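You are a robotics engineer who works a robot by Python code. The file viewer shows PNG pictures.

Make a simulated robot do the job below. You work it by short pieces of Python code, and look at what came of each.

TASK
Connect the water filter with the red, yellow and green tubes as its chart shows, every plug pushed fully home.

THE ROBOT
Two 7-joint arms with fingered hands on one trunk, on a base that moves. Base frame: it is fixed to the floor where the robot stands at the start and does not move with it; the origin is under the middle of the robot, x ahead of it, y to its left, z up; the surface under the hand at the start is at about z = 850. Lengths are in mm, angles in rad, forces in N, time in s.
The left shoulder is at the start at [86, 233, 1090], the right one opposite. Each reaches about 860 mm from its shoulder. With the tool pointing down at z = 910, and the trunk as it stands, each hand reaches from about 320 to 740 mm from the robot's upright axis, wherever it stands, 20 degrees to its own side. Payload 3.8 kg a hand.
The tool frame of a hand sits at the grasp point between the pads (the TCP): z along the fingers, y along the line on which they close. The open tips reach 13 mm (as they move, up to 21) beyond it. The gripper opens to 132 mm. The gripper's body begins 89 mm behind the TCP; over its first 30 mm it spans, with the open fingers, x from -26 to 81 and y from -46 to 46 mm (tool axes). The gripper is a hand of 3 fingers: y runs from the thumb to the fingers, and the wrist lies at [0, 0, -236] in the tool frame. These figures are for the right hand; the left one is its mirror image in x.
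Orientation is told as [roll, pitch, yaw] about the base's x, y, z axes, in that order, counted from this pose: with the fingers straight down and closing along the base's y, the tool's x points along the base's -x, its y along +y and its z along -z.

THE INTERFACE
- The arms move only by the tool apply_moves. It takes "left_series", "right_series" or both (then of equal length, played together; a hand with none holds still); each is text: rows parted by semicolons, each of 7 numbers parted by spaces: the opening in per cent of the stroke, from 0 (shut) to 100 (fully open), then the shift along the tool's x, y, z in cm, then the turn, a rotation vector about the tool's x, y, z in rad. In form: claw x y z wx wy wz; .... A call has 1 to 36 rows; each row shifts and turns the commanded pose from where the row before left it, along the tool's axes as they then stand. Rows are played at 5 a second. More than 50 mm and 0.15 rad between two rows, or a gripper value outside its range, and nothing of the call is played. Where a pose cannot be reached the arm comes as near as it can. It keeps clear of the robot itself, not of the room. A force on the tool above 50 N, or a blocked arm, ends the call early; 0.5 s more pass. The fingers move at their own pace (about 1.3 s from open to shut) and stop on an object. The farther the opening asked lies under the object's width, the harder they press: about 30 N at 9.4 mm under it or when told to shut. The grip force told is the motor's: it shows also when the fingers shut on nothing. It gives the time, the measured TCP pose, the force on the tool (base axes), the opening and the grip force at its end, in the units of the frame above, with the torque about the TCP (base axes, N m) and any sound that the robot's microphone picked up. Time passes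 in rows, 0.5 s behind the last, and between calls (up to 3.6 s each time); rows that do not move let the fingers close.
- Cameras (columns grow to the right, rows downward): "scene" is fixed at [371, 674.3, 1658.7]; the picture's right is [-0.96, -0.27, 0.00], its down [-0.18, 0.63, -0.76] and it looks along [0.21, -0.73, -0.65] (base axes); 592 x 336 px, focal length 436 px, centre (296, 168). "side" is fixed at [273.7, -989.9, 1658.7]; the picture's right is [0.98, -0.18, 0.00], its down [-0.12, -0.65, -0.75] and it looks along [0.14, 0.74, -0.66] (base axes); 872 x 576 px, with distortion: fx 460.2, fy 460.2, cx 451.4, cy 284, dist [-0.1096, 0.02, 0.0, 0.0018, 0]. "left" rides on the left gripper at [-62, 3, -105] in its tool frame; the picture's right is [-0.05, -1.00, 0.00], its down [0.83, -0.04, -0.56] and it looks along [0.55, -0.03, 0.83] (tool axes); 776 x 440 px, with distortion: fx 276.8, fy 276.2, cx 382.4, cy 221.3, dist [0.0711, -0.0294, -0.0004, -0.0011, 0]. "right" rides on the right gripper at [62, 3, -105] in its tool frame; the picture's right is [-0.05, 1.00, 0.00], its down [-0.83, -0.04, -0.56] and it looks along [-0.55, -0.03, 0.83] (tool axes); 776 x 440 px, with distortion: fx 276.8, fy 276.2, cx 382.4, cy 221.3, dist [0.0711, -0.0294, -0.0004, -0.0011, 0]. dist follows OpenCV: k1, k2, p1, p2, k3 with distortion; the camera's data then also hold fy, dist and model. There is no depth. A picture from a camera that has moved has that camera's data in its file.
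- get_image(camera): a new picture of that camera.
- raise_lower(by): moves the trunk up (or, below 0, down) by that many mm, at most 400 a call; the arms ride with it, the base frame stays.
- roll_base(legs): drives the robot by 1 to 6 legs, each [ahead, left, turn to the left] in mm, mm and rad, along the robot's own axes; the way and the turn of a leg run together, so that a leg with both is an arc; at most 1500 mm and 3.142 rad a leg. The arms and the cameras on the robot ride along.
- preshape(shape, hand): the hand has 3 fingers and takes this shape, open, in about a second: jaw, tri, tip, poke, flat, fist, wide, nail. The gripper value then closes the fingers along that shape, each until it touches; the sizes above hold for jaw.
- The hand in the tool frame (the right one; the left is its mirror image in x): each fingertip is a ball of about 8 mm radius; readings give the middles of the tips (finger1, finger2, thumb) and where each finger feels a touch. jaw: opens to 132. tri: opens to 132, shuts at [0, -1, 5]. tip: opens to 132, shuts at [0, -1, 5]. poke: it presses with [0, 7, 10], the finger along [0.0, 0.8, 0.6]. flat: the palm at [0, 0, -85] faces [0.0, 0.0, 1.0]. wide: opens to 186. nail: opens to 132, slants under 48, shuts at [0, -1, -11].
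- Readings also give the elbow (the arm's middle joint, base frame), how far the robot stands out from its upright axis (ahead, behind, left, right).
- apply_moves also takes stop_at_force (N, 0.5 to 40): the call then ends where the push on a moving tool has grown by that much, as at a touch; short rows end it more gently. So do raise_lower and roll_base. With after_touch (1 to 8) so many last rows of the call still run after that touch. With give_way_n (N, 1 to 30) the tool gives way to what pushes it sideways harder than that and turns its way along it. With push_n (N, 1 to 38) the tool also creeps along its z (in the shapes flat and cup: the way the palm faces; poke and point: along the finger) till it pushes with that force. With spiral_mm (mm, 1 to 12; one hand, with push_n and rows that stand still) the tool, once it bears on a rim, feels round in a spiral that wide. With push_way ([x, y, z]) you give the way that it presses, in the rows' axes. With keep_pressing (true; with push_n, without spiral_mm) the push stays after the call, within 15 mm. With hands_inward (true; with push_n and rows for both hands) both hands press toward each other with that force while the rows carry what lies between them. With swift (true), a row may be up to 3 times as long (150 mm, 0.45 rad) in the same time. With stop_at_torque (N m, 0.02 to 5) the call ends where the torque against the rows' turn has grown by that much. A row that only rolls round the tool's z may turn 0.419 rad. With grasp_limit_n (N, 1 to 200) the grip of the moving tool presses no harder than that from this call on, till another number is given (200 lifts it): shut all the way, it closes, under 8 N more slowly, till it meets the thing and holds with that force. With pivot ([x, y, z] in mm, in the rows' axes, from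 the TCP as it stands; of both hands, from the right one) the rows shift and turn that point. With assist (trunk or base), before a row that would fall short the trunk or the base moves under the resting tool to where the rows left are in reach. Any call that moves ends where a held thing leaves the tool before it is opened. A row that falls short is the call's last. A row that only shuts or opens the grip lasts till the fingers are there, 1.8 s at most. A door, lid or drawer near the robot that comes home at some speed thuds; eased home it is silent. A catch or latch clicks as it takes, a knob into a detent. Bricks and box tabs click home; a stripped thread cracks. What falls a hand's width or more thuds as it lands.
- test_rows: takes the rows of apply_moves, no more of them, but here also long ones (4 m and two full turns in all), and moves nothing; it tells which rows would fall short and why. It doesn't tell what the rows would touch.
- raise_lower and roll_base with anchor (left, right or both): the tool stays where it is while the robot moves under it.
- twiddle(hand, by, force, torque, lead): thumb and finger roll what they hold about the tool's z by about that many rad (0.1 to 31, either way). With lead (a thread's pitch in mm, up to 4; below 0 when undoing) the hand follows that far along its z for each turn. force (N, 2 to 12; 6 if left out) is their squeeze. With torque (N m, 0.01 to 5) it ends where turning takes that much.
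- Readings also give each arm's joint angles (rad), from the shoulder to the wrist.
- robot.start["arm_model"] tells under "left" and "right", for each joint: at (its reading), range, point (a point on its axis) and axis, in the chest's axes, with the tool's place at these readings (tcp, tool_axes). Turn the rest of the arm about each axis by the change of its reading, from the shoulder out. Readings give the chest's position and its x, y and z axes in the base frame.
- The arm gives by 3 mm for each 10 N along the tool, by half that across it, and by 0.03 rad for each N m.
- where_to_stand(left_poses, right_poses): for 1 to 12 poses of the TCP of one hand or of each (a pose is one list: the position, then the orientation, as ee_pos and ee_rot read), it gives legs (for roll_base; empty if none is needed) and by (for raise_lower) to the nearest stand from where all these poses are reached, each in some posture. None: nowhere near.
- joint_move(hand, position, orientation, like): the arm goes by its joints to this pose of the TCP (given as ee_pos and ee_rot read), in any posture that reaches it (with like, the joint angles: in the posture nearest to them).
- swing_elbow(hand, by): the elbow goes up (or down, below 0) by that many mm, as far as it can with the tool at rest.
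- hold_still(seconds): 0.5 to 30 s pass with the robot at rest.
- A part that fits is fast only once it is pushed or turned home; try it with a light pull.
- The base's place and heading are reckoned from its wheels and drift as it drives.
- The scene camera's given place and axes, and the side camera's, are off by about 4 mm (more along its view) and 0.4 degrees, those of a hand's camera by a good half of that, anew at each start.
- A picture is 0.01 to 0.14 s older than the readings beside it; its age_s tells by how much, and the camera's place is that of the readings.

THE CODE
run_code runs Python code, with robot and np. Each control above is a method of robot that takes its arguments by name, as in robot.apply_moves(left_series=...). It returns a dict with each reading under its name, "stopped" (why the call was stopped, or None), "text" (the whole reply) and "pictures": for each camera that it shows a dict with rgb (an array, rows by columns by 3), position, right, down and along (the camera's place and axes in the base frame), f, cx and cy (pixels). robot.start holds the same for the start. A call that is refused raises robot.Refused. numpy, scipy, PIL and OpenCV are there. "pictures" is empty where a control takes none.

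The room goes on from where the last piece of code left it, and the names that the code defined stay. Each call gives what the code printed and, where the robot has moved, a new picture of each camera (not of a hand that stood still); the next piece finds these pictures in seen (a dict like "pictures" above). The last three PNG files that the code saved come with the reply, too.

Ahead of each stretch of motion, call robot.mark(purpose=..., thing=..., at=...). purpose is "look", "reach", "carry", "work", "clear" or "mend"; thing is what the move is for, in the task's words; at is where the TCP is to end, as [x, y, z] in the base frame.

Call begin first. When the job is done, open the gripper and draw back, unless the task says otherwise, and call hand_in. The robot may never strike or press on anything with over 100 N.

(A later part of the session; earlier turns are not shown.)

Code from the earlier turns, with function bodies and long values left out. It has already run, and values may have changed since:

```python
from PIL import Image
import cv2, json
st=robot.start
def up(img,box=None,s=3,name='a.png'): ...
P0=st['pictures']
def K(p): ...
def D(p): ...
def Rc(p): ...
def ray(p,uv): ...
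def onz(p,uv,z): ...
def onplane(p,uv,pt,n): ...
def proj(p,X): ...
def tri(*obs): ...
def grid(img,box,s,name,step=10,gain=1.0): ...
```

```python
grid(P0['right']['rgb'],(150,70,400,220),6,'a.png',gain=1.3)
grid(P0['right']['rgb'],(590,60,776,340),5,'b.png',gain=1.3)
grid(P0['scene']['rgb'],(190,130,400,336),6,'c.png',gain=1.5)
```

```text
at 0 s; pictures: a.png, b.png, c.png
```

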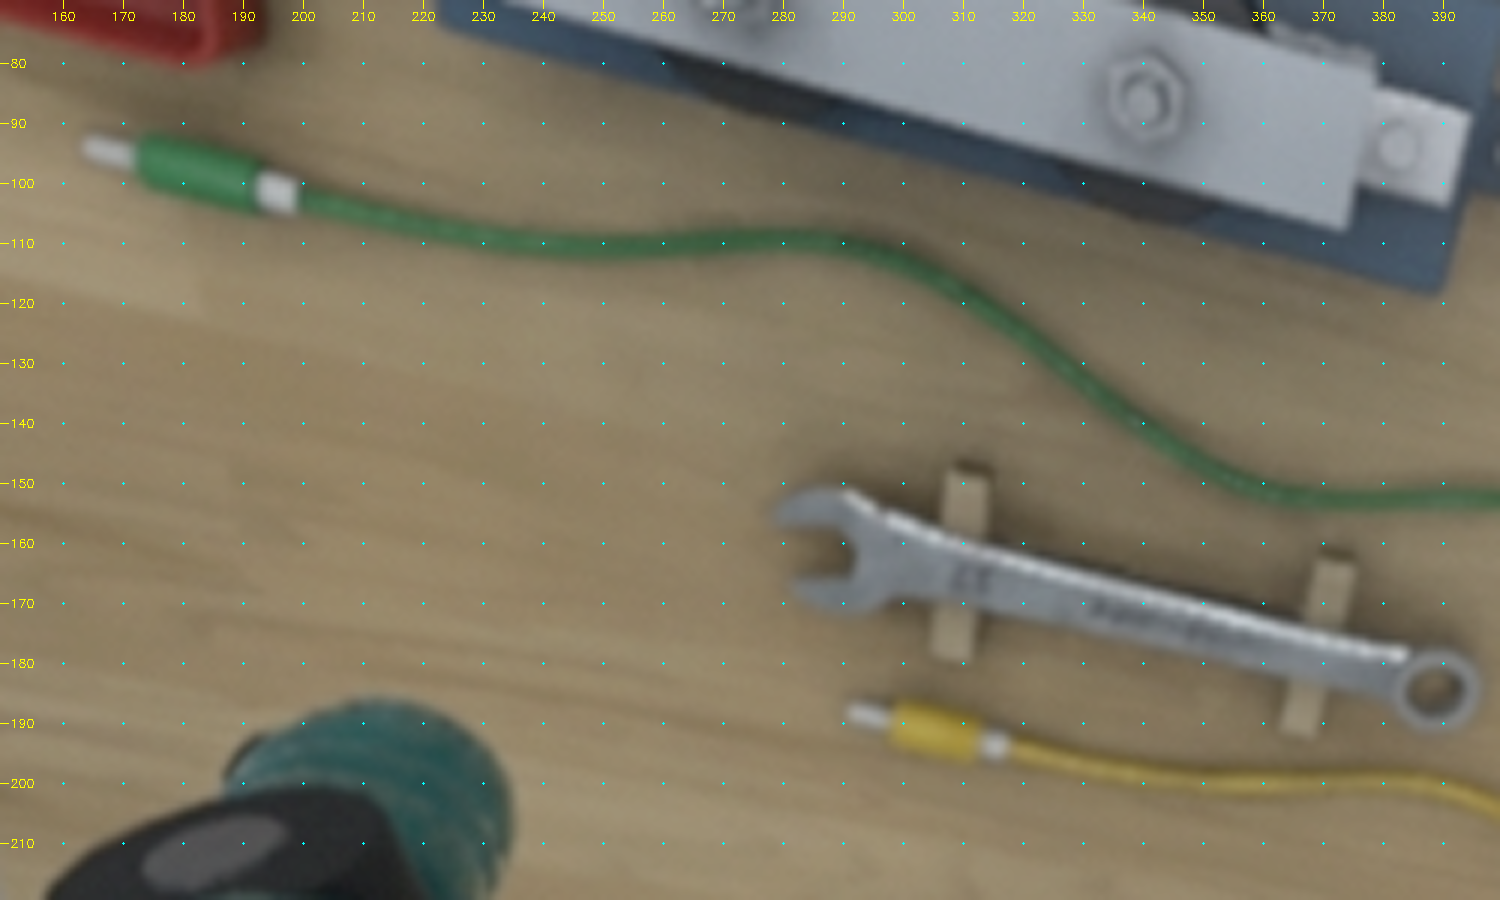

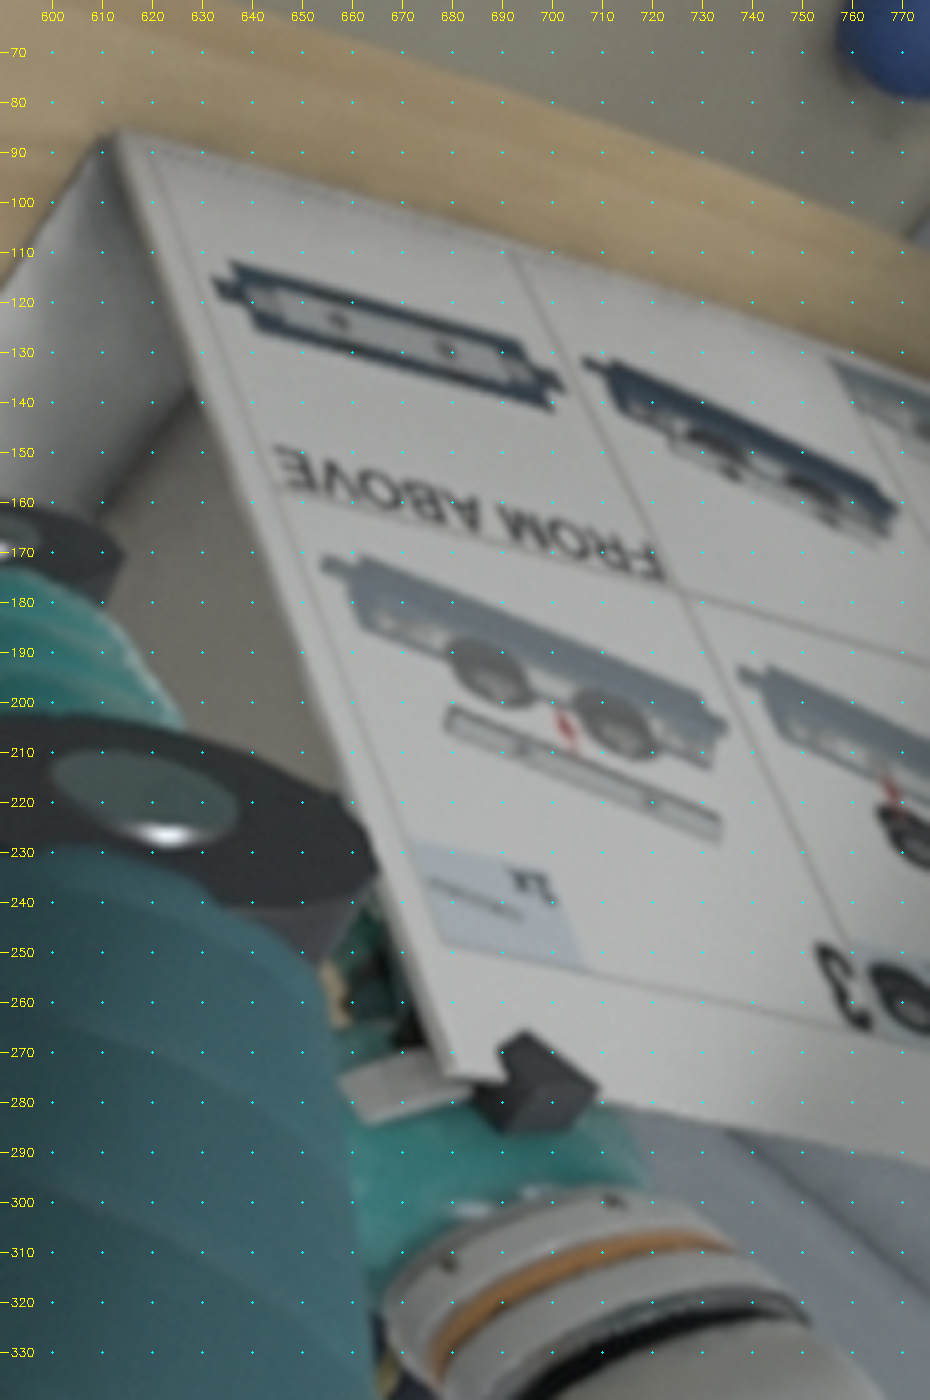

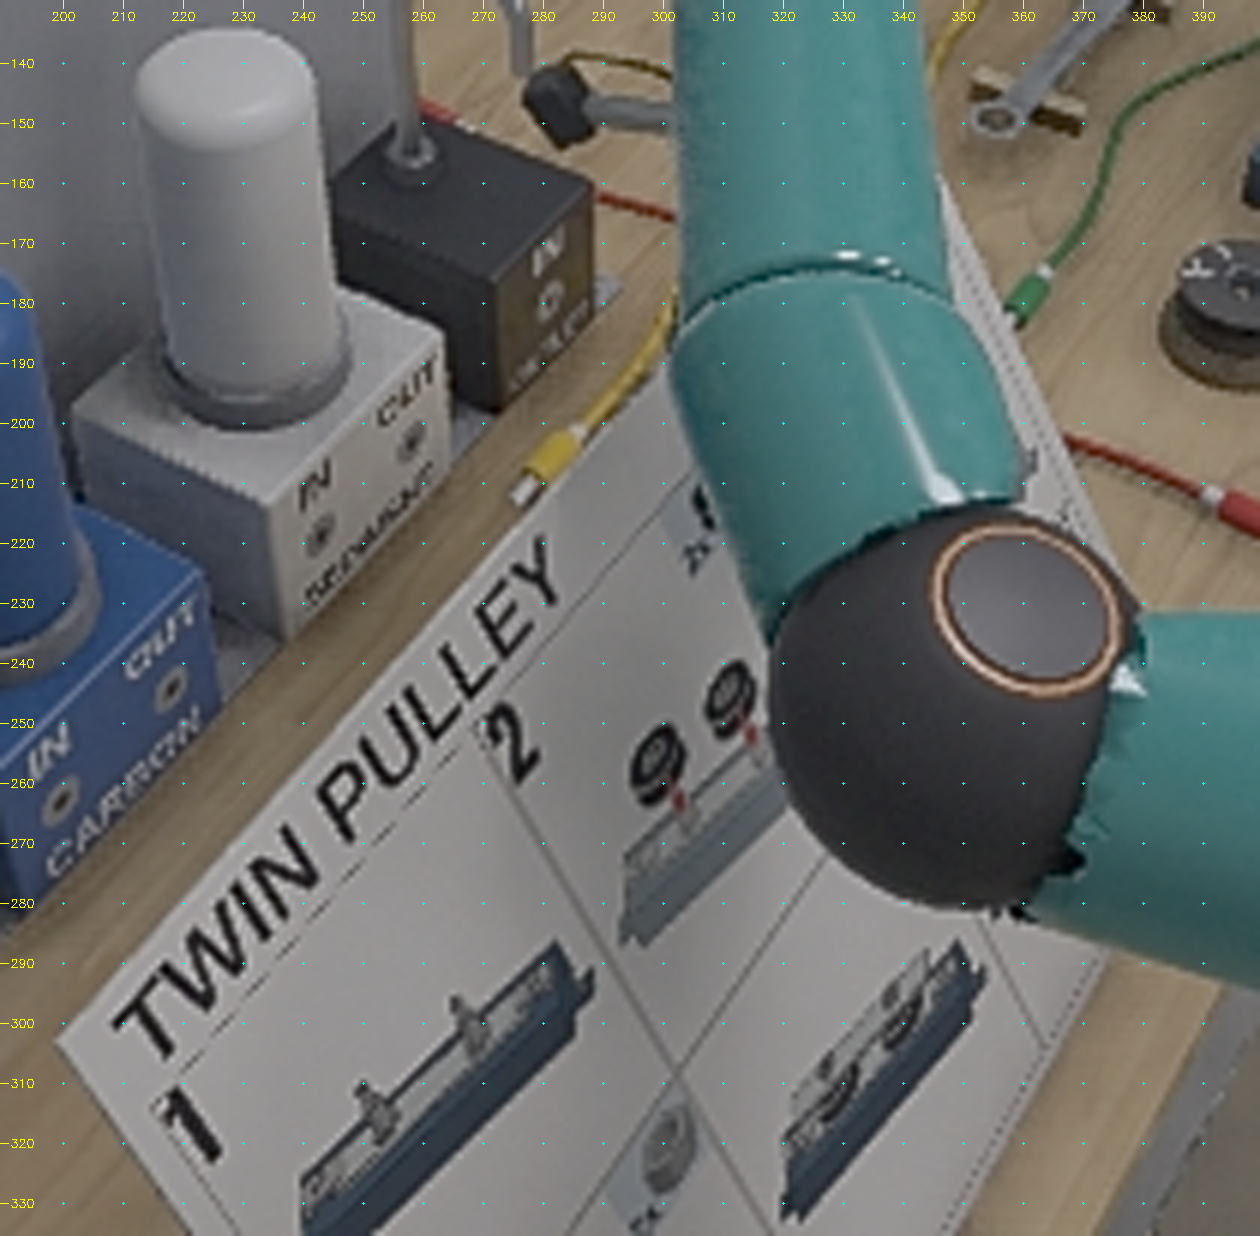

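```python
obs={
'R1collar':dict(scene=(391.3,211.8),side=(412.6,290.7),right=(516.7,102.2),left=(471.3,283)),
'R1tip':dict(scene=(408,220),side=(395.6,288.7),right=(535.2,71),left=(452,305)),
'R2collar':dict(side=(573.3,312.3),right=(417.8,274.8)),
'R2tip':dict(side=(592.3,314.6),right=(411.3,286.8)),
'G1collar':dict(scene=(363.6,174.8),side=(455.7,318),right=(438.5,160.2),left=(615,224.8)),
'G1tip':dict(side=(457.4,306),right=(462,165.2),left=(572.5,210.5)),
'G2collar':dict(scene=(415.5,106.2),side=(433.8,480.2),right=(195.4,101.5)),
'G2tip':dict(scene=(419.7,100.8),side=(430.7,506),right=(163.6,94)),
'Y1collar':dict(scene=(285.6,201.2),side=(509.1,269.6),right=(505.8,234.1)),
'Y1tip':dict(scene=(275.8,212.3),side=(509.6,260.3),right=(525.3,237.8)),
'Y2collar':dict(scene=(357,124),side=(504.3,395.3),right=(315.2,193.6)),
'Y2tip':dict(scene=(363,117.8),side=(503,415.2),right=(291,188)),
'ring':dict(scene=(355.3,149),side=(480,342),right=(388.6,184.4),left=(744,201.5)),
'pulley':dict(scene=(396.9,177),side=(418.4,312.7),right=(452.3,111.5)),
'nut1':dict(scene=(421.8,134.2),side=(404.5,360),right=(340.5,86)),
'outlet_in':dict(scene=(281,179.7),right=(490.3,253.7)),
'out_top_fr':dict(scene=(288.3,160),side=(523.5,265.6),right=(479,263.6)),
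'out_top_fl':dict(scene=(271.6,175.8),side=(524.6,247.2),right=(514.3,271.3)),
'out_top_br':dict(side=(563.8,266.8),right=(459.5,296)),
'tapbase':dict(scene=(258,155),side=(552.4,255),right=(483.5,295.3)),
'plate_fr':dict(scene=(293,177.5),side=(523,297.5),right=(455,237.3)),
'screw_fr':dict(side=(527.2,294.4),right=(457.3,242)),
'screw_br':dict(side=(566.4,297),right=(441.4,273.7)),
'sign_base_br':dict(side=(470.3,264.6),left=(416.3,133.3)),
'sign_base_fr':dict(side=(402.5,259.5),left=(354,282),right=(611.5,86)),
'sed_top_fr':dict(scene=(263.3,185),side=(524,239.3),right=(533.5,273.5)),
'sed_top_fl':dict(scene=(233.6,213),side=(523.6,216)),
'car_top_fr':dict(scene=(223.4,224.7),side=(523.3,209.3)),
'car_top_fl':dict(scene=(188,259),side=(523.3,189.3)),
'pump_top_fr':dict(scene=(176.2,270.5),side=(523.3,184.5)),
'pump_top_fl':dict(scene=(147,299),side=(523.3,173)),
}
for k,o in obs.items():
    print(k,*tri(*[(P0[c],uv) for c,uv in o.items()]))
```

```text
R1collar [ 336.5 -116.3  862. ] [10.1, 1.4, 7.4, 5.3]
R1tip [ 294.7 -100.4  861.7] [9.2, 1.9, 7.0, 3.9]
R2collar [ 711.  -266.2  859. ] [3.7, 3.7]
R2tip [ 755.3 -281.   856.3] [4.4, 4.4]
G1collar [ 425.5 -234.3  863.1] [10.0, 1.8, 7.3, 4.6]
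G1tip [ 435.4 -189.1  856.7] [3.9, 3.7, 1.8]
G2collar [ 311.9 -623.9  866.9] [10.0, 2.1, 8.1]
G2tip [ 300.  -667.9  864.2] [10.3, 2.7, 7.8]
Y1collar [603.3 -81.5 861.3] [9.0, 2.8, 8.7]
Y1tip [616.6 -38.7 859.2] [8.8, 1.6, 8.5]
Y2collar [ 483.1 -470.9  863.9] [9.9, 2.7, 8.5]
Y2tip [ 469.7 -514.8  861.5] [10.7, 3.5, 8.2]
ring [ 463.5 -326.7  872.9] [12.3, 1.2, 6.6, 6.5]
pulley [ 338.4 -225.3  888.6] [8.1, 1.8, 7.3]
nut1 [ 289.7 -388.   923.3] [8.1, 1.1, 7.2]
outlet_in [ 629.3 -122.6  892.2] [8.4, 8.4]
out_top_fr [ 615.8 -156.4  935. ] [10.6, 4.7, 7.6]
out_top_fl [639.3 -85.3 935.7] [9.5, 3.4, 8.0]
out_top_br [ 703.4 -184.7  936.1] [5.8, 5.8]
tapbase [ 694.4 -140.8  946.1] [9.5, 3.3, 7.3]
plate_fr [ 612.8 -184.9  851.9] [9.1, 3.5, 7.9]
screw_fr [ 619.4 -179.9  855. ] [4.6, 4.6]
screw_br [ 715.4 -208.4  855.1] [4.9, 4.9]
sign_base_br [503.9 -28.6 854.9] [2.2, 2.2]
sign_base_fr [320.8  25.2 853.9] [3.6, 0.4, 3.8]
sed_top_fr [648.4 -47.8 934.6] [9.9, 2.0, 8.5]
sed_top_fl [684.2  58.6 939.5] [6.3, 6.3]
car_top_fr [694.3  95.5 937.5] [5.6, 5.6]
car_top_fl [727.  202.7 939.6] [4.8, 4.8]
pump_top_fr [737.2 234.  938.3] [5.1, 5.1]
pump_top_fl [759.9 307.1 938.4] [4.8, 4.8]
at 0 s; pictures: none, as the robot has not moved
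```

```python
from scipy.optimize import least_squares
from scipy.spatial.transform import Rotation as Rot
def corr(p,c):
    q=dict(p); R=Rc(p); # c: shift(3) and rot(3) in camera axes
    U,_,Vt=np.linalg.svd(R);R=U@Vt
    q['position']=np.array(p['position'],float)+R.T@c[:3]
    R2=Rot.from_rotvec(c[3:]).as_matrix().T@R
    q['right'],q['down'],q['along']=R2
    return q
cams=['scene','side','right','left']
sig={'scene':[4,4,6,.007,.007,.007],'side':[4,4,6,.007,.007,.007],'right':[2.3,2.3,3,.004,.004,.004],'left':[2.3,2.3,3,.004,.004,.004]}
keys=list(obs)
X0=np.array([tri(*[(P0[c],uv) for c,uv in obs[k].items()])[0] for k in keys])
def res(x):
    C={c:x[6*i:6*i+6]*sig[c] for i,c in enumerate(cams)}
    Q={c:corr(P0[c],C[c]) for c in cams}
    X=x[24:].reshape(-1,3); r=[x[:24]]
    for c in cams:
        idx=[i for i,k in enumerate(keys) if c in obs[k]]
        r.append(((proj(Q[c],X[idx])-np.array([obs[keys[i]][c] for i in idx]))/0.5).ravel())
    zs=[X[i,2] for i,k in enumerate(keys) if 'collar' in k or 'tip' in k]
    r.append((np.array(zs)-np.mean(zs))/1.0)
    return np.concatenate(r)
s=least_squares(res,np.r_[np.zeros(24),X0.ravel()],loss='soft_l1')
CC={c:s.x[6*i:6*i+6]*sig[c] for i,c in enumerate(cams)}
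print(s.x[:24].reshape(4,6), s.cost)
Q0={c:corr(P0[c],CC[c]) for c in cams}
PT={}
for k,o in obs.items():
    PT[k],e=tri(*[(Q0[c],uv) for c,uv in o.items()]);print(k,PT[k],e)
grid(P0['side']['rgb'],(320,90,520,260),7,'a.png',gain=1.2)
grid(P0['left']['rgb'],(440,180,640,320),7,'b.png',gain=1.6)
```

```text
[[ 0.8  1.3  0.3 -0.3  1.  -0.1]
 [-0.   0.7 -0.4  0.2 -0.2  0. ]
 [ 0.7  0.1 -0.1 -1.9  0.5  0.5]
 [ 0.4 -0.1 -1.4 -0.1  0.1 -0.1]] 24.166155919335843
R1collar [ 333.7 -115.3  860.8] [0.8, 0.5, 1.0, 1.2]
R1tip [291.7 -99.2 860.3] [0.4, 1.0, 0.4, 0.5]
R2collar [ 712.2 -265.3  860.2] [0.4, 0.4]
R2tip [ 756.4 -280.1  857.8] [0.2, 0.2]
G1collar [ 423.1 -233.8  862.3] [0.9, 0.6, 0.3, 1.0]
G1tip [ 436.3 -189.5  858.8] [0.2, 0.2, 0.1]
G2collar [ 308.1 -623.1  862.2] [0.2, 0.2, 0.2]
G2tip [ 296.  -667.5  859.2] [0.5, 0.4, 0.5]
Y1collar [599.6 -79.8 861. ] [0.5, 0.9, 0.4]
Y1tip [612.9 -37.1 859.2] [0.8, 1.2, 1.0]
Y2collar [ 479.5 -469.2  861.3] [0.3, 0.5, 0.2]
Y2tip [ 466.2 -513.3  858.6] [0.6, 0.6, 0.5]
ring [ 461.3 -326.2  872.3] [0.8, 0.5, 0.5, 0.5]
pulley [ 335.1 -222.2  885.6] [0.6, 0.4, 0.3]
nut1 [ 286.2 -385.7  919.1] [0.7, 0.6, 0.3]
outlet_in [ 623.  -119.4  894.7] [0.2, 0.2]
out_top_fr [ 611.9 -155.   934.5] [1.3, 1.9, 0.9]
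out_top_fl [635.3 -83.9 935.6] [0.3, 0.4, 0.3]
out_top_br [ 703.7 -184.1  938.1] [1.9, 1.9]
tapbase [ 690.  -139.8  946.1] [0.1, 0.8, 0.9]
plate_fr [ 609.  -183.3  851.4] [0.9, 0.5, 1.1]
screw_fr [ 620.4 -178.7  856.1] [0.6, 0.6]
screw_br [ 716.2 -207.6  856.8] [0.7, 0.7]
sign_base_br [503.4 -29.5 853.5] [0.5, 0.5]
sign_base_fr [321.3  24.9 855.7] [0.1, 0.2, 0.3]
sed_top_fr [644.5 -46.6 934.6] [0.8, 1.2, 1.5]
sed_top_fl [678.   59.6 935.8] [1.1, 1.1]
car_top_fr [688.1  96.5 933.8] [0.4, 0.4]
car_top_fl [720.8 203.5 936.3] [0.2, 0.2]
pump_top_fr [731.  234.8 935.1] [0.1, 0.1]
pump_top_fl [753.7 307.7 935.3] [0.1, 0.1]
at 0 s; pictures: a.png, b.png
```

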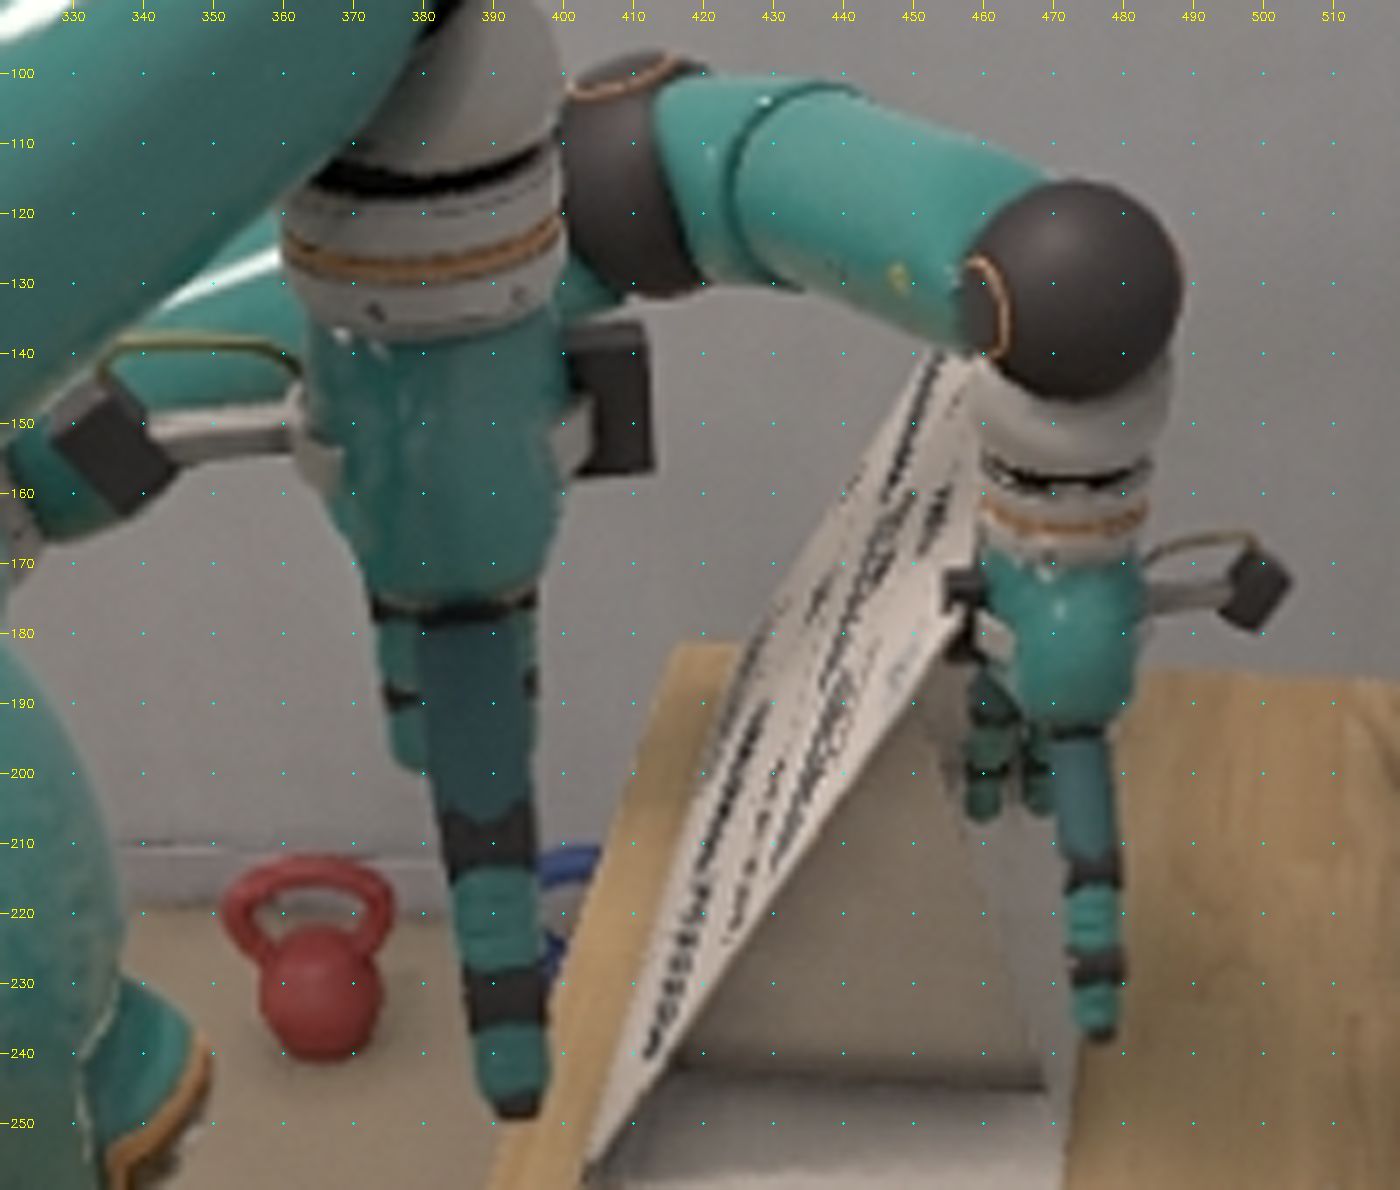

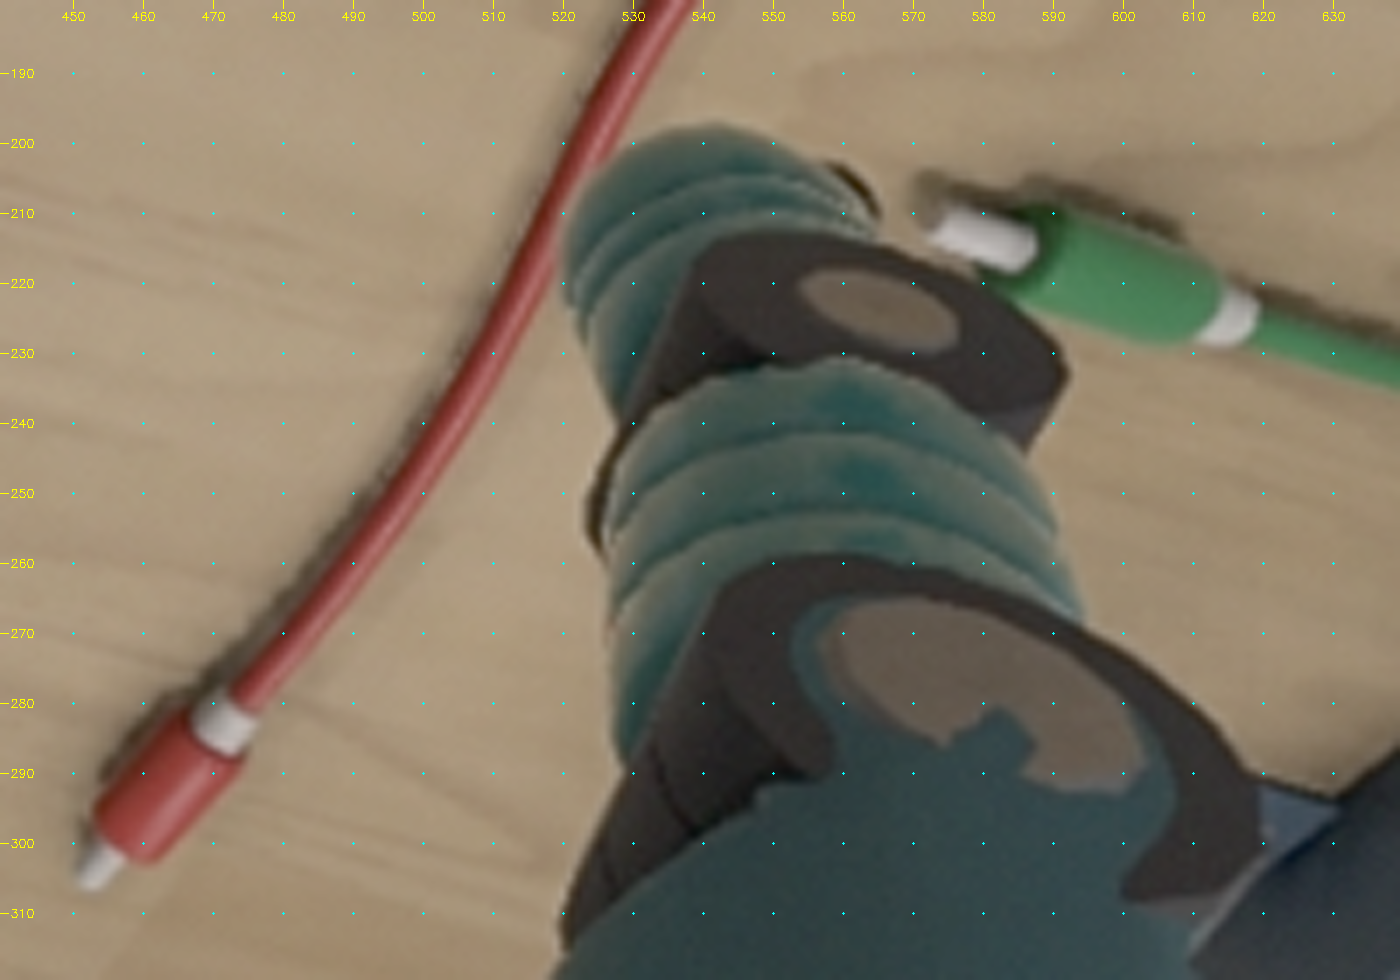

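```python
F=np.array([PT[k] for k in ['out_top_fr','out_top_fl','sed_top_fr','sed_top_fl','car_top_fr','car_top_fl','pump_top_fr','pump_top_fl']])
c=F.mean(0);_,_,Vt=np.linalg.svd(F[:,:2]-c[:2]);u=np.r_[Vt[0],0];u*=np.sign(u[1]);n=np.array([u[1],-u[0],0]);ez=np.array([0,0,1.])
print('yaw',np.degrees(np.arctan2(n[1],n[0])),n*100,u*100)
TF=np.array([n,u,ez])
T=lambda X: np.array(X)@TF.T
B=lambda x: np.array(x,float)@TF
for k in PT: print(k,T(PT[k]))
NF=c@n
pp=dict(pump_out=(166.2,297),car_in=(199.3,263.1),car_out=(218,244.4),sed_in=(242.8,218.6),sed_out=(258.1,203),out_in=(281,179.7))
PORT={k:onplane(Q0['scene'],v,c,n) for k,v in pp.items()}
for k in PORT: print(k,PORT[k],T(PORT[k]))
print('sign top right',[T(x) if i==0 else x for i,x in enumerate(tri((Q0['side'],(457,177)),(Q0['right'],(679,275))))])
X,_=tri((Q0['side'],(457,177)),(Q0['right'],(679,275)))
print('sign top left',T(onz(Q0['scene'],(199,303),X[2])), T(onz(Q0['scene'],(300,193),X[2])))
print('block',tri((Q0['side'],(457,177)),(Q0['right'],(696,277))))
for nm,uv in dict(tblA=(301,540),tblB=(415.5,181.5),tblC=(660,575),tblD=(595,225)).items(): print(nm,T(onz(Q0['side'],uv,852)))
for nm,uv in dict(tblA=(61,293),tblB=(489,111),tblC=(334,66)).items(): print(nm,T(onz(Q0['scene'],uv,852)))
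print('cyl', [T(tri((Q0['scene'],a),(Q0['side'],b))[0]) for a,b in [((227,142),(548.5,182)),((178,182),(546,155))]])
print('tap', T(tri((Q0['scene'],(276,142)),(Q0['side'],(532,231)))[0]))
print('panel top', T(tri((Q0['scene'],(246,1)),(Q0['side'],(611,127)))[0]))
for uv in [(535.2,71),(529.8,80.5),(518.8,99.5),(515.3,105)]: print(T(onz(Q0['right'],uv,860)))
for uv in [(163.6,94),(172.5,96),(192.3,100.7),(198.6,102)]: print(T(onz(Q0['right'],uv,860)))
for uv in [(430.7,506),(431.5,498.3),(433.6,482),(434,478.5),(427.8,497),(435.4,497.5)]: print(T(onz(Q0['side'],uv,860)))
```

```text
yaw -16.938287751042374 [ 95.7 -29.1   0. ] [29.1 95.7  0. ]
R1collar [352.8 -13.1 860.8]
R1tip [307.9  -9.9 860.3]
R2collar [758.6 -46.3 860.2]
R2tip [805.2 -47.6 857.8]
G1collar [ 472.9 -100.4  862.3]
G1tip [472.6 -54.2 858.8]
G2collar [ 476.3 -506.3  862.2]
G2tip [ 477.6 -552.3  859.2]
Y1collar [596.8  98.4 861. ]
Y1tip [597.1 143.1 859.2]
Y2collar [ 595.4 -309.2  861.3]
Y2tip [ 595.5 -355.2  858.6]
ring [ 536.3 -177.7  872.3]
pulley [ 385.3 -114.9  885.6]
nut1 [ 386.2 -285.6  919.1]
outlet_in [630.7  67.3 894.7]
out_top_fr [630.5  30.  934.5]
out_top_fl [632.2 104.8 935.6]
out_top_br [726.8  28.9 938.1]
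tapbase [700.8  67.3 946.1]
plate_fr [635.9   2.1 851.4]
screw_fr [645.6   9.8 856.1]
screw_br [745.7  10.1 856.8]
sign_base_br [490.1 118.4 853.5]
sign_base_fr [300.1 117.5 855.7]
sed_top_fr [630.1 143.2 934.6]
sed_top_fl [631.2 254.5 935.8]
car_top_fr [630.2 292.8 933.8]
car_top_fl [630.3 404.7 936.3]
pump_top_fr [630.9 437.6 935.1]
pump_top_fl [631.3 513.9 935.3]
pump_out [742.2 271.6 892.7] [630.8 476.1 892.7]
car_in [713.9 178.7 893.3] [630.8 378.9 893.3]
car_out [696.1 120.3 892.3] [630.8 317.9 892.3]
sed_in [669.9  34.3 894. ] [630.8 228.  894. ]
sed_out [652.2 -23.9 894.2] [630.8 167.1 894.2]
out_in [ 623.  -119.8  894.2] [630.8  66.9 894.2]
sign top right [array([ 451.1,  121. , 1117.9]), [2.0, 2.0]]
sign top left [ 444.9  540.5 1117.9] [ 443.   279.8 1117.9]
block (array([ 471.5,    4.6, 1112.1]), [2.9, 2.9])
tblA [ 269.3 -635.8  852. ]
tblB [258.6 566.4 852. ]
tblC [ 857.2 -627.7  852. ]
tblD [862.5 359.9 852. ]
tblA [849.7 573.3 852. ]
tblB [ 263.5 -627.9  852. ]
tblC [ 848.8 -624.4  852. ]
cyl [array([ 679.6,  197.2, 1079.8]), array([ 678.9,  348.7, 1081.3])]
tap [ 641.7   68.6 1013.2]
panel top [ 758.2    3.1 1310.4]
[308.1  -9.4 860. ]
[321.3 -10.3 860. ]
[349.1 -12.4 860. ]
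[357.7 -13.6 860. ]
[ 477.7 -552.4  860. ]
[ 477.3 -539.9  860. ]
[ 476.8 -511.8  860. ]
[ 476.3 -502.7  860. ]
[ 477.4 -552.5  860. ]
[ 476.8 -538.8  860. ]
[ 476.4 -508.8  860. ]
[ 476.2 -502.1  860. ]
[ 470.1 -537.2  860. ]
[ 483.4 -536.6  860. ]
at 0 s; pictures: none, as the robot has not moved
```

```python
AM=st['arm_model']
R0=np.diag([-1.,1,-1])
def rpy2R(r): return Rot.from_euler('xyz',r).as_matrix()@R0
def R2rpy(R): return Rot.from_matrix(R@R0.T).as_euler('xyz')
def fk(side,q,cp,cR):
    m=AM[side];R=np.eye(3);t=np.zeros(3);pts=[]
    for i in range(7):
        p=np.array(m['point'][i]);a=np.array(m['axis'][i]);a=a/np.linalg.norm(a)
        pts.append(R@p+t)
        Ri=Rot.from_rotvec(a*(q[i]-m['at'][i])).as_matrix()
        t=R@(p-Ri@p)+t;R=R@Ri
    tcp=R@np.array(m['tcp'])+t;Rt=R@np.array(m['tool_axes']).T
    return cp+cR@tcp,cR@Rt,cp+np.array(pts)@cR.T
def chest(r): return np.array(r['chest position'],float),np.array(r['chest axes'],float).T
cp,cR=chest(st)
for sd in ['left','right']:
    a,b,c_=fk(sd,st[sd+'_joint angles'],cp,cR);print(a,b.round(2).tolist(),c_)
YAW=np.arctan2(n[1],n[0])
def Rg(psi,tilt,roll=0):
    # plug heading psi (deg, from n), hand leaning back over the plug's tail by tilt (deg), roll about plug axis
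    return Rot.from_euler('z',YAW+np.radians(psi)).as_matrix()@Rot.from_euler('x',np.radians(roll)).as_matrix()@Rot.from_euler('y',-np.radians(tilt)).as_matrix()@R0
print((TF@Rg(0,15)).round(2).tolist())
def ik(side,p,R,q0,cp,cR,ez_=None,w=0.02):
    rg=np.array(AM[side]['range'])
    def f(q):
        a,b,pts=fk(side,q,cp,cR)
        r=[(a-p),300*Rot.from_matrix(b@R.T).as_rotvec(),w*(q-q0)]
        if ez_ is not None: r.append([0.02*(pts[3][2]-ez_)])
        return np.concatenate(r)
    s=least_squares(f,np.clip(q0,rg[:,0]+1e-3,rg[:,1]-1e-3),bounds=(rg[:,0],rg[:,1]))
    return s.x,np.linalg.norm(s.fun[:6])
def signdist(X):
    x=T(X);a=np.array([300,853.]);b=np.array([447,1118.]);p=np.array([x[0],x[2]])
    t=np.clip((p-a)@(b-a)/((b-a)@(b-a)),0,1);d=np.linalg.norm(p-a-t*(b-a));du=max(0,118-x[1],x[1]-542)
    return np.hypot(d,du)
def armclear(pts,tcp):
    out=[]
    for A_,B_,r0,r1 in [(pts[1],pts[3],55,52),(pts[3],pts[5],50,38),(pts[5],pts[5]+(tcp-pts[5])*0.6,38,35)]:
        out.append(min(signdist(A_+(B_-A_)*t)-(r0+(r1-r0)*t) for t in np.linspace(0,1,25)))
    return np.array(out)
a,b,pts=fk('left',st['left_joint angles'],cp,cR);print(armclear(pts,a))
np.set_printoptions(precision=2,suppress=True)
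for du in [300,400]:
  for dz in [0,80]:
    print('shift',du,dz)
    cp2=cp+u*du+ez*dz
    for nm,x,psi,tl in [('pump',(592,476,893),0,12),('carin',(592,379,893),0,12),('sedout',(592,167,893),0,12),('Y1',(597,112,864),90,12),('G1',(473,-85,864),90,12),('R1',(338,-12,864),177,12),('Y2',(550,-30,864),-90,12)]:
        q,e=ik('right',B(x),Rg(psi,tl),np.array([1.8,1.5,0.5,1.4,0.5,1.2,np.clip(1.9-np.radians(psi),-2.9,2.9)]),cp2,cR,1400)
        a,b,pts=fk('right',q,cp2,cR)
        print(nm,round(e,1),q,T(pts[3]).round(),armclear(pts,a).round())
```

```text
[507.2   3.6 987.3] [[-1.0, 0.0, 0.0], [0.0, 1.0, -0.0], [-0.0, -0.0, -1.0]] [[  58.2  175.6 1069.9]
 [  86.8  235.1 1090.1]
 [ 178.7  256.2 1111.8]
 [ 398.5  276.7 1167. ]
 [ 452.   195.5 1189.4]
 [ 507.2    3.9 1223.7]
 [ 507.2    3.8 1168.6]]
[ 289.3 -329.5 1233.5] [[-1.0, 0.0, 0.0], [0.0, 1.0, -0.0], [-0.0, -0.0, -1.0]] [[  58.2 -172.2 1069.9]
 [  75.3 -239.1 1069.2]
 [  62.3 -303.4 1140.3]
 [  55.3 -441.9 1320.8]
 [ 128.7 -418.5 1384.2]
 [ 288.8 -329.2 1469.9]
 [ 288.9 -329.3 1415. ]]
[[-0.97, 0.0, 0.26], [0.0, 1.0, -0.0], [-0.26, 0.0, -0.97]]
[99.8 47.7  1.3]
shift 300 0
pump 0.1 [ 2.68  0.31 -2.57  1.21 -0.46  0.88  2.59] [ 371.  273. 1260.] [108.  22.  58.]
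carin 0.0 [ 2.75  0.58 -2.57  1.55 -0.69  0.75  2.67] [ 386.  192. 1297.] [125.  34.  58.]
sedout 0.0 [ 2.79  1.29 -2.57  1.92 -1.28  0.88  2.69] [ 380.  -32. 1277.] [152.  29.  58.]
Y1 0.0 [ 2.66  1.47 -2.57  1.71 -0.89  0.92  0.56] [ 375.  -82. 1233.] [160.  88. 123.]
G1 0.0 [-1.15  1.62  1.34  1.85 -1.15  1.22  0.32] [ 195. -216. 1170.] [224. 216. 209.]
R1 0.0 [-1.15  1.58  1.43  2.36 -1.28  1.42 -0.67] [ 183. -219. 1172.] [224. 101.  96.]
Y2 0.0 [2.76 0.56 2.57 1.88 0.54 0.59 2.5 ] [ 391.  165. 1302.] [125.  39. 107.]
shift 300 80
pump 0.1 [ 2.54  0.26 -2.57  1.2  -0.54  0.76  2.67] [ 389.  285. 1295.] [132.  34.  58.]
carin 0.5 [ 1.76  0.8  -1.19  1.56 -1.89  1.55  3.  ] [ 472.   89. 1126.] [-22. -16.  59.]
sedout 0.0 [ 2.59  1.22 -2.57  1.92 -1.44  0.7   2.83] [ 411.  -10. 1326.] [167.  43.  58.]
Y1 0.0 [ 2.44  1.38 -2.57  1.69 -0.85  0.71  0.5 ] [ 404.  -60. 1288.] [168.  93. 123.]
G1 0.0 [-1.15  1.72  1.09  1.82 -1.16  0.97  0.28] [ 224. -209. 1242.] [261. 216. 209.]
R1 0.0 [-1.15  1.7   1.13  2.33 -1.48  1.18 -0.63] [ 217. -211. 1243.] [262. 101.  96.]
Y2 0.0 [2.5  0.46 2.57 1.86 1.02 0.58 2.17] [ 431.  197. 1304.] [123.  44. 107.]
shift 400 0
pump 0.0 [ 2.75  0.58 -2.57  1.56 -0.7   0.75  2.67] [ 387.  290. 1298.] [125.  34.  58.]
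carin 0.0 [ 2.78  0.89 -2.57  1.79 -1.    0.75  2.74] [ 396.  191. 1304.] [124.  37.  58.]
sedout 0.1 [ 2.83  1.65 -2.57  1.93 -1.42  1.06  2.5 ] [ 337.  -24. 1226.] [143.   9.  58.]
Y1 0.1 [ 2.67  1.7  -2.57  1.61 -0.98  1.08  0.37] [ 336.  -37. 1202.] [138.  64. 123.]
G1 0.0 [-1.15  1.58  1.26  1.57 -1.07  1.29 -0.01] [ 183. -120. 1168.] [217. 210. 209.]
R1 0.0 [-1.15  1.38  1.35  2.18 -1.32  1.49 -1.04] [ 120. -127. 1169.] [222. 101.  96.]
Y2 0.0 [2.84 0.94 2.57 1.74 0.02 0.56 2.71] [ 383.  143. 1311.] [134.  46. 107.]
shift 400 80
pump 0.5 [ 1.76  0.81 -1.19  1.57 -1.89  1.54  3.  ] [ 472.  186. 1127.] [-40. -23.  59.]
carin 1.0 [ 1.99  1.14 -1.62  1.8  -1.69  1.23  3.  ] [ 457.  106. 1210.] [37. 28. 59.]
sedout 0.0 [ 2.59  1.56 -2.57  1.94 -1.53  0.82  2.6 ] [ 366.   -4. 1294.] [159.  30.  58.]
Y1 0.0 [ 2.42  1.59 -2.57  1.59 -0.87  0.83  0.27] [ 367.  -16. 1269.] [149.  72. 123.]
G1 0.0 [-1.15  1.68  1.    1.54 -0.98  1.04 -0.1 ] [ 212. -114. 1240.] [246. 209. 209.]
R1 0.0 [-1.15  1.49  1.08  2.15 -1.45  1.23 -1.01] [ 152. -127. 1242.] [261. 101.  96.]
Y2 0.0 [2.5  0.79 2.57 1.72 0.73 0.5  2.18] [ 440.  190. 1315.] [128.  50. 107.]
at 0 s; pictures: none, as the robot has not moved
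```

```python
def rodr(a,t):
    Kx=np.array([[0,-a[2],a[1]],[a[2],0,-a[0]],[-a[1],a[0],0]]);return np.eye(3)+np.sin(t)*Kx+(1-np.cos(t))*Kx@Kx
MM={s_:dict(p=np.array(AM[s_]['point']),a=np.array([np.array(a)/np.linalg.norm(a) for a in AM[s_]['axis']]),at=np.array(AM[s_]['at']),tcp=np.array(AM[s_]['tcp']),R=Rot.from_matrix(np.array(AM[s_]['tool_axes']).T).as_matrix(),rg=np.array(AM[s_]['range'])) for s_ in AM}
def fkj(side,q,cp,cR):
    m=MM[side];R=cR.copy();t=cp.copy();pts=[];ax=[]
    for i in range(7):
        p=m['p'][i];pts.append(R@p+t);ax.append(R@m['a'][i])
        Ri=rodr(m['a'][i],q[i]-m['at'][i]);t=R@(p-Ri@p)+t;R=R@Ri
    tcp=R@m['tcp']+t;pts=np.array(pts);ax=np.array(ax)
    J=np.vstack([np.cross(ax,tcp-pts).T,300*ax.T])
    return tcp,R@m['R'],pts,J
def ikd(side,p,R,q,cp,cR,it=60,lim=False):
    q=np.array(q,float)
    for i in range(it):
        a,b,pts,J=fkj(side,q,cp,cR);e=np.r_[p-a,300*Rot.from_matrix(R@b.T).as_rotvec()]
        if np.linalg.norm(e)<0.05:break
        dq=J.T@np.linalg.solve(J@J.T+25*np.eye(6),e);q=q+dq*min(1,0.3/np.abs(dq).max())
        if lim:q=np.clip(q,*MM[side]['rg'].T)
    return q,np.linalg.norm(e)
def margin(side,q): rg=MM[side]['rg'];return np.minimum(q-rg[:,0],rg[:,1]-q)
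def scan(side,p,R,q0,cp,cR):
    q0,e=ikd(side,p,R,q0,cp,cR)
    if e>1:return []
    out=[]
    for sg in (1,-1):
        q=q0.copy();prev=None;o=[]
        for k in range(45):
            a,b,pts,J=fkj(side,q,cp,cR);v=np.linalg.svd(J)[2][-1]
            v*=sg*np.sign(v[2]) if prev is None else np.sign(v@prev);prev=v
            if margin(side,q).min()>0.02:o.append((q.copy(),pts[3].copy(),armclear(pts,a).min()))
            q,e=ikd(side,p,R,q+0.08*v,cp,cR,10)
        out=o[::-1] if sg==1 else out+o[1:]
    return out
POSES=[('pump',(592,476,893),0,10),('carin',(592,379,893),0,10),('carout',(592,318,893),0,10),('sedout',(592,167,893),0,10),('outin',(612,67,893),0,20),('Y1',(597,112,864),90,10),('G1',(473,-85,864),90,10),('R1',(338,-12,864),177,10),('Y2',(550,-30,864),-90,10),('G2',(520,-100,864),-95,20)]
def survey(cp2,cR2,poses=POSES):
    print('shoulder',T(fkj('right',MM['right']['at'],cp2,cR2)[2][1]))
    for nm,x,psi,tl in poses:
        o=scan('right',B(x),Rg(psi,tl),[-0.4,2.2,0.6,1.6,2.2,-0.8,-0.6-np.radians(psi)],cp2,cR2)
        if not o: print(nm,'none');continue
        b=max(o,key=lambda t:t[2]+100*min(0.3,margin('right',t[0]).min()))
        print(nm,len(o),'elbow z',int(min(t[1][2] for t in o)),int(max(t[1][2] for t in o)),'clr',int(min(t[2] for t in o)),int(max(t[2] for t in o)),b[0],T(b[1]).round())
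for du,dz in [(0,0),(350,0),(450,0),(400,80)]:
    print(du,dz);survey(cp+u*du+ez*dz,cR)
```

```text
0 0
shoulder [ 141.67 -206.8  1069.21]
pump none
carin none
carout none
sedout none
outin none
Y1 none
G1 21 elbow z 1162 1277 clr 204 204 [-0.83  2.29  1.25  2.07  1.85 -1.07 -1.88] [ 366. -390. 1187.]
R1 none
Y2 none
G2 none
350 0
shoulder [ 141.67  143.2  1069.21]
pump none
carin none
carout none
sedout 23 elbow z 1164 1276 clr 10 25 [-0.66  2.27  1.03  1.77  1.79 -1.17 -0.6 ] [ 355.  -46. 1202.]
outin 35 elbow z 1167 1298 clr 43 52 [-0.85  1.98  1.21  1.84  1.55 -1.11 -0.72] [ 301. -115. 1172.]
Y1 25 elbow z 1160 1260 clr 55 74 [-0.82  2.19  1.05  1.54  2.1  -1.16 -2.59] [ 346.  -70. 1180.]
G1 21 elbow z 975 1165 clr 179 204 [-0.44  1.44  0.94  1.77  1.75 -1.59 -2.84] [ 180. -183. 1076.]
R1 none
Y2 36 elbow z 1165 1285 clr 81 102 [-0.82  1.95  1.08  1.71  1.69 -1.4   0.61] [ 292. -123. 1167.]
G2 25 elbow z 1030 1165 clr 121 124 [-0.07  1.71  0.46  1.8   1.4  -1.69  0.65] [ 262. -155. 1110.]
450 0
shoulder [ 141.67  243.2  1069.21]
pump none
carin 9 elbow z 1149 1201 clr -21 8 [-0.78  2.54  1.21  1.67  1.8  -1.2  -0.41] [ 399.  133. 1201.]
carout 18 elbow z 1160 1257 clr -16 23 [-0.47  2.47  0.78  1.75  1.95 -1.03 -0.55] [ 369.  110. 1239.]
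sedout 33 elbow z 1167 1295 clr -10 25 [ 0.01  2.27  0.14  1.79  2.03 -0.96 -0.92] [ 310.   36. 1246.]
outin 35 elbow z 924 1167 clr 38 43 [ 0.41  1.34  0.47  1.78  1.2  -1.7  -1.11] [280. -40. 994.]
Y1 19 elbow z 1162 1211 clr 35 41 [-0.94  2.04  1.13  1.42  2.1  -1.24 -2.84] [ 316.   -4. 1167.]
G1 none
R1 none
Y2 28 elbow z 1003 1165 clr 81 89 [ 0.07  1.61  0.44  1.57  1.44 -1.68  0.32] [ 260.  -59. 1081.]
G2 24 elbow z 1000 1164 clr 105 110 [-0.19  1.58  0.64  1.58  1.28 -1.69  0.33] [ 232.  -69. 1084.]
400 80
shoulder [ 141.67  193.2  1149.21]
pump none
carin none
carout 2 elbow z 1224 1230 clr 22 25 [-1.05  2.54  1.34  1.68  1.6  -1.12 -0.35] [ 412.   75. 1231.]
sedout 21 elbow z 1237 1331 clr 18 40 [-0.63  2.27  0.71  1.79  1.78 -0.88 -0.66] [ 355.    0. 1278.]
outin 34 elbow z 1240 1347 clr 43 48 [-0.78  1.98  0.85  1.79  1.52 -0.83 -0.77] [ 298.  -69. 1245.]
Y1 13 elbow z 1233 1276 clr 60 62 [-0.95  2.21  0.9   1.47  2.19 -0.95 -2.79] [ 352.  -20. 1243.]
G1 none
R1 none
Y2 30 elbow z 1237 1324 clr 73 93 [-0.84  1.99  0.79  1.61  1.72 -1.11  0.5 ] [ 301.  -68. 1242.]
G2 33 elbow z 1011 1237 clr 113 118 [ 0.1   1.44  0.3   1.7   1.12 -1.69  0.49] [ 243. -112. 1104.]
at 0 s; pictures: none, as the robot has not moved
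```

```python
def wrap(side,q):
    q=(q+np.pi)%(2*np.pi)-np.pi;return q
def survey(cp2,cR2,poses=POSES,seed=[2.3,0.9,-1.9,1.6,1.8,-1.1,-0.5],side='right'):
    print('shoulder',T(fkj(side,MM[side]['at'],cp2,cR2)[2][1]))
    for nm,x,psi,tl in poses:
        s0=np.array(seed);s0[6]-=np.radians(psi)
        o=scan(side,B(x),Rg(psi,tl),s0,cp2,cR2)
        if not o: print(nm,'none');continue
        b=max(o,key=lambda t:min(t[2],60)+100*min(0.3,margin(side,t[0]).min()))
        print(nm,len(o),'elbow z',int(min(t[1][2] for t in o)),int(max(t[1][2] for t in o)),'clr',int(min(t[2] for t in o)),int(max(t[2] for t in o)),b[0],T(b[1]).round(),int(b[2]))
for du,dz in [(0,0),(250,0),(350,0),(300,80)]:
    print(du,dz);survey(cp+u*du+ez*dz,cR)
print(robot.where_to_stand(right_poses=[list(B(x))+list(R2rpy(Rg(p_,t_))) for _,x,p_,t_ in POSES])['text'])
```

```text
0 0
shoulder [ 141.67 -206.8  1069.21]
pump none
carin none
carout none
sedout 41 elbow z 1003 1259 clr 30 44 [ 2.04  0.59 -1.28  1.22  1.45 -1.59 -0.2 ] [ 464. -119. 1109.] 44
outin 39 elbow z 982 1297 clr 59 60 [ 1.8   0.85 -1.05  1.65  1.17 -1.69 -0.15] [ 474. -223. 1068.] 60
Y1 45 elbow z 954 1253 clr 99 118 [ 1.7   0.7  -0.84  1.35  1.35 -1.68 -1.92] [ 469. -190. 1025.] 118
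G1 44 elbow z 936 1268 clr 204 204 [ 1.15  1.25 -0.44  2.19  1.55 -1.71 -1.74] [ 395. -401. 1008.] 204
R1 31 elbow z 960 1273 clr 95 95 [ 1.5   0.97 -0.81  2.34  1.7  -1.8  -2.68] [ 453. -291. 1010.] 95
Y2 32 elbow z 1032 1284 clr 111 112 [ 1.9   1.06 -1.31  1.72  1.61 -1.69  1.38] [ 465. -275. 1109.] 112
G2 27 elbow z 1075 1286 clr 124 124 [ 2.05  1.18 -1.57  1.87  1.69 -1.7   1.5 ] [ 451. -302. 1148.] 124
250 0
shoulder [ 141.67   43.2  1069.21]
pump 55 elbow z 998 1216 clr -52 10 [ 2.5   0.28 -2.27  0.9   2.43 -1.13 -0.46] [ 393.  235. 1206.] 9
carin 38 elbow z 1010 1275 clr -39 34 [ 2.58  0.59 -2.27  1.37  2.24 -0.98 -0.35] [ 416.  145. 1254.] 34
carout 37 elbow z 1008 1292 clr 0 40 [ 2.59  0.78 -2.26  1.56  2.11 -0.96 -0.31] [ 423.   86. 1264.] 39
sedout 38 elbow z 998 1288 clr 34 39 [ 2.57  1.26 -2.23  1.85  1.83 -1.04 -0.36] [ 408.  -66. 1247.] 36
outin 45 elbow z 952 1243 clr 58 60 [ 1.1   1.36 -0.34  1.98  1.21 -1.7  -0.53] [ 378. -175. 1029.] 60
Y1 42 elbow z 959 1242 clr 92 107 [ 1.25  1.28 -0.51  1.71  1.54 -1.68 -2.18] [ 403. -146. 1026.] 107
G1 40 elbow z 1068 1278 clr 194 204 [ 1.41  2.19 -1.29  2.07  2.05 -1.07 -2.7 ] [ 219. -238. 1209.] 195
R1 none
Y2 41 elbow z 1017 1216 clr 110 111 [ 1.16  1.64 -0.65  1.91  1.55 -1.69  0.91] [ 346. -207. 1101.] 111
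G2 43 elbow z 1057 1192 clr 124 124 [ 0.98  1.79 -0.58  1.98  1.51 -1.69  0.96] [ 314. -224. 1130.] 124
350 0
shoulder [ 141.67  143.2  1069.21]
pump 38 elbow z 1010 1276 clr -52 35 [ 2.58  0.6  -2.27  1.38  2.24 -0.98 -0.35] [ 416.  242. 1255.] 34
carin 37 elbow z 1002 1296 clr -52 41 [ 2.59  0.9  -2.25  1.66  2.02 -0.97 -0.3 ] [ 425.  146. 1264.] 39
carout 37 elbow z 1003 1296 clr -16 41 [ 2.59  1.09 -2.25  1.78  1.91 -0.99 -0.32] [ 419.   85. 1259.] 36
sedout 41 elbow z 995 1249 clr 14 24 [ 2.56  1.56 -2.23  1.92  1.73 -1.13 -0.54] [ 367.  -50. 1219.] 20
outin 52 elbow z 979 1185 clr 53 55 [ 0.67  1.41  0.11  1.93  1.24 -1.67 -0.79] [ 321. -121. 1017.] 55
Y1 46 elbow z 963 1216 clr 73 90 [ 0.96  1.42 -0.26  1.67  1.59 -1.68 -2.41] [ 357.  -96. 1034.] 89
G1 17 elbow z 1034 1167 clr 188 193 [ 2.76  2.44 -2.23  1.8   1.65 -1.64 -2.89] [ 178. -166. 1065.] 193
R1 none
Y2 51 elbow z 1041 1170 clr 103 107 [ 0.43  1.68  0.06  1.78  1.51 -1.68  0.63] [ 293. -142. 1094.] 106
G2 51 elbow z 1133 1288 clr 99 122 [ 0.32  2.24 -0.4   1.83  1.82 -1.13  0.63] [ 283.  -86. 1246.] 113
300 80
shoulder [ 141.67   93.2  1149.21]
pump 55 elbow z 996 1288 clr -52 40 [ 2.4   0.42 -2.23  1.17  2.19 -0.94 -0.31] [ 426.  244. 1267.] 40
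carin 42 elbow z 1007 1327 clr -49 51 [ 2.44  0.7  -2.25  1.53  1.99 -0.85 -0.22] [ 444.  159. 1297.] 51
carout 40 elbow z 1008 1334 clr -6 53 [ 2.43  0.88 -2.26  1.68  1.86 -0.84 -0.2 ] [ 447.  100. 1302.] 52
sedout 43 elbow z 995 1321 clr 22 48 [ 2.4   1.34 -2.27  1.9   1.65 -0.9  -0.34] [ 414.  -43. 1288.] 43
outin 50 elbow z 962 1282 clr 55 58 [ 1.09  1.63 -0.75  1.99  1.26 -1.21 -0.51] [ 344. -160. 1168.] 58
Y1 48 elbow z 966 1283 clr 87 95 [ 0.92  1.17 -0.26  1.68  1.34 -1.68 -2.35] [ 367. -111. 1039.] 94
G1 35 elbow z 1136 1294 clr 204 204 [ 2.38  2.22 -2.33  1.92  1.76 -1.11 -2.79] [ 210. -212. 1209.] 204
R1 none
Y2 47 elbow z 1026 1270 clr 107 110 [ 0.65  1.48 -0.23  1.84  1.31 -1.67  0.77] [ 317. -176. 1108.] 110
G2 48 elbow z 1060 1254 clr 123 124 [ 0.41  1.58 -0.11  1.89  1.26 -1.67  0.83] [ 290. -194. 1136.] 124
legs: [[75.0, 300.0, 0.0], [0.0, 0.0, 0.262]]
by: 0.0
at 0 s; pictures: scene, side
```

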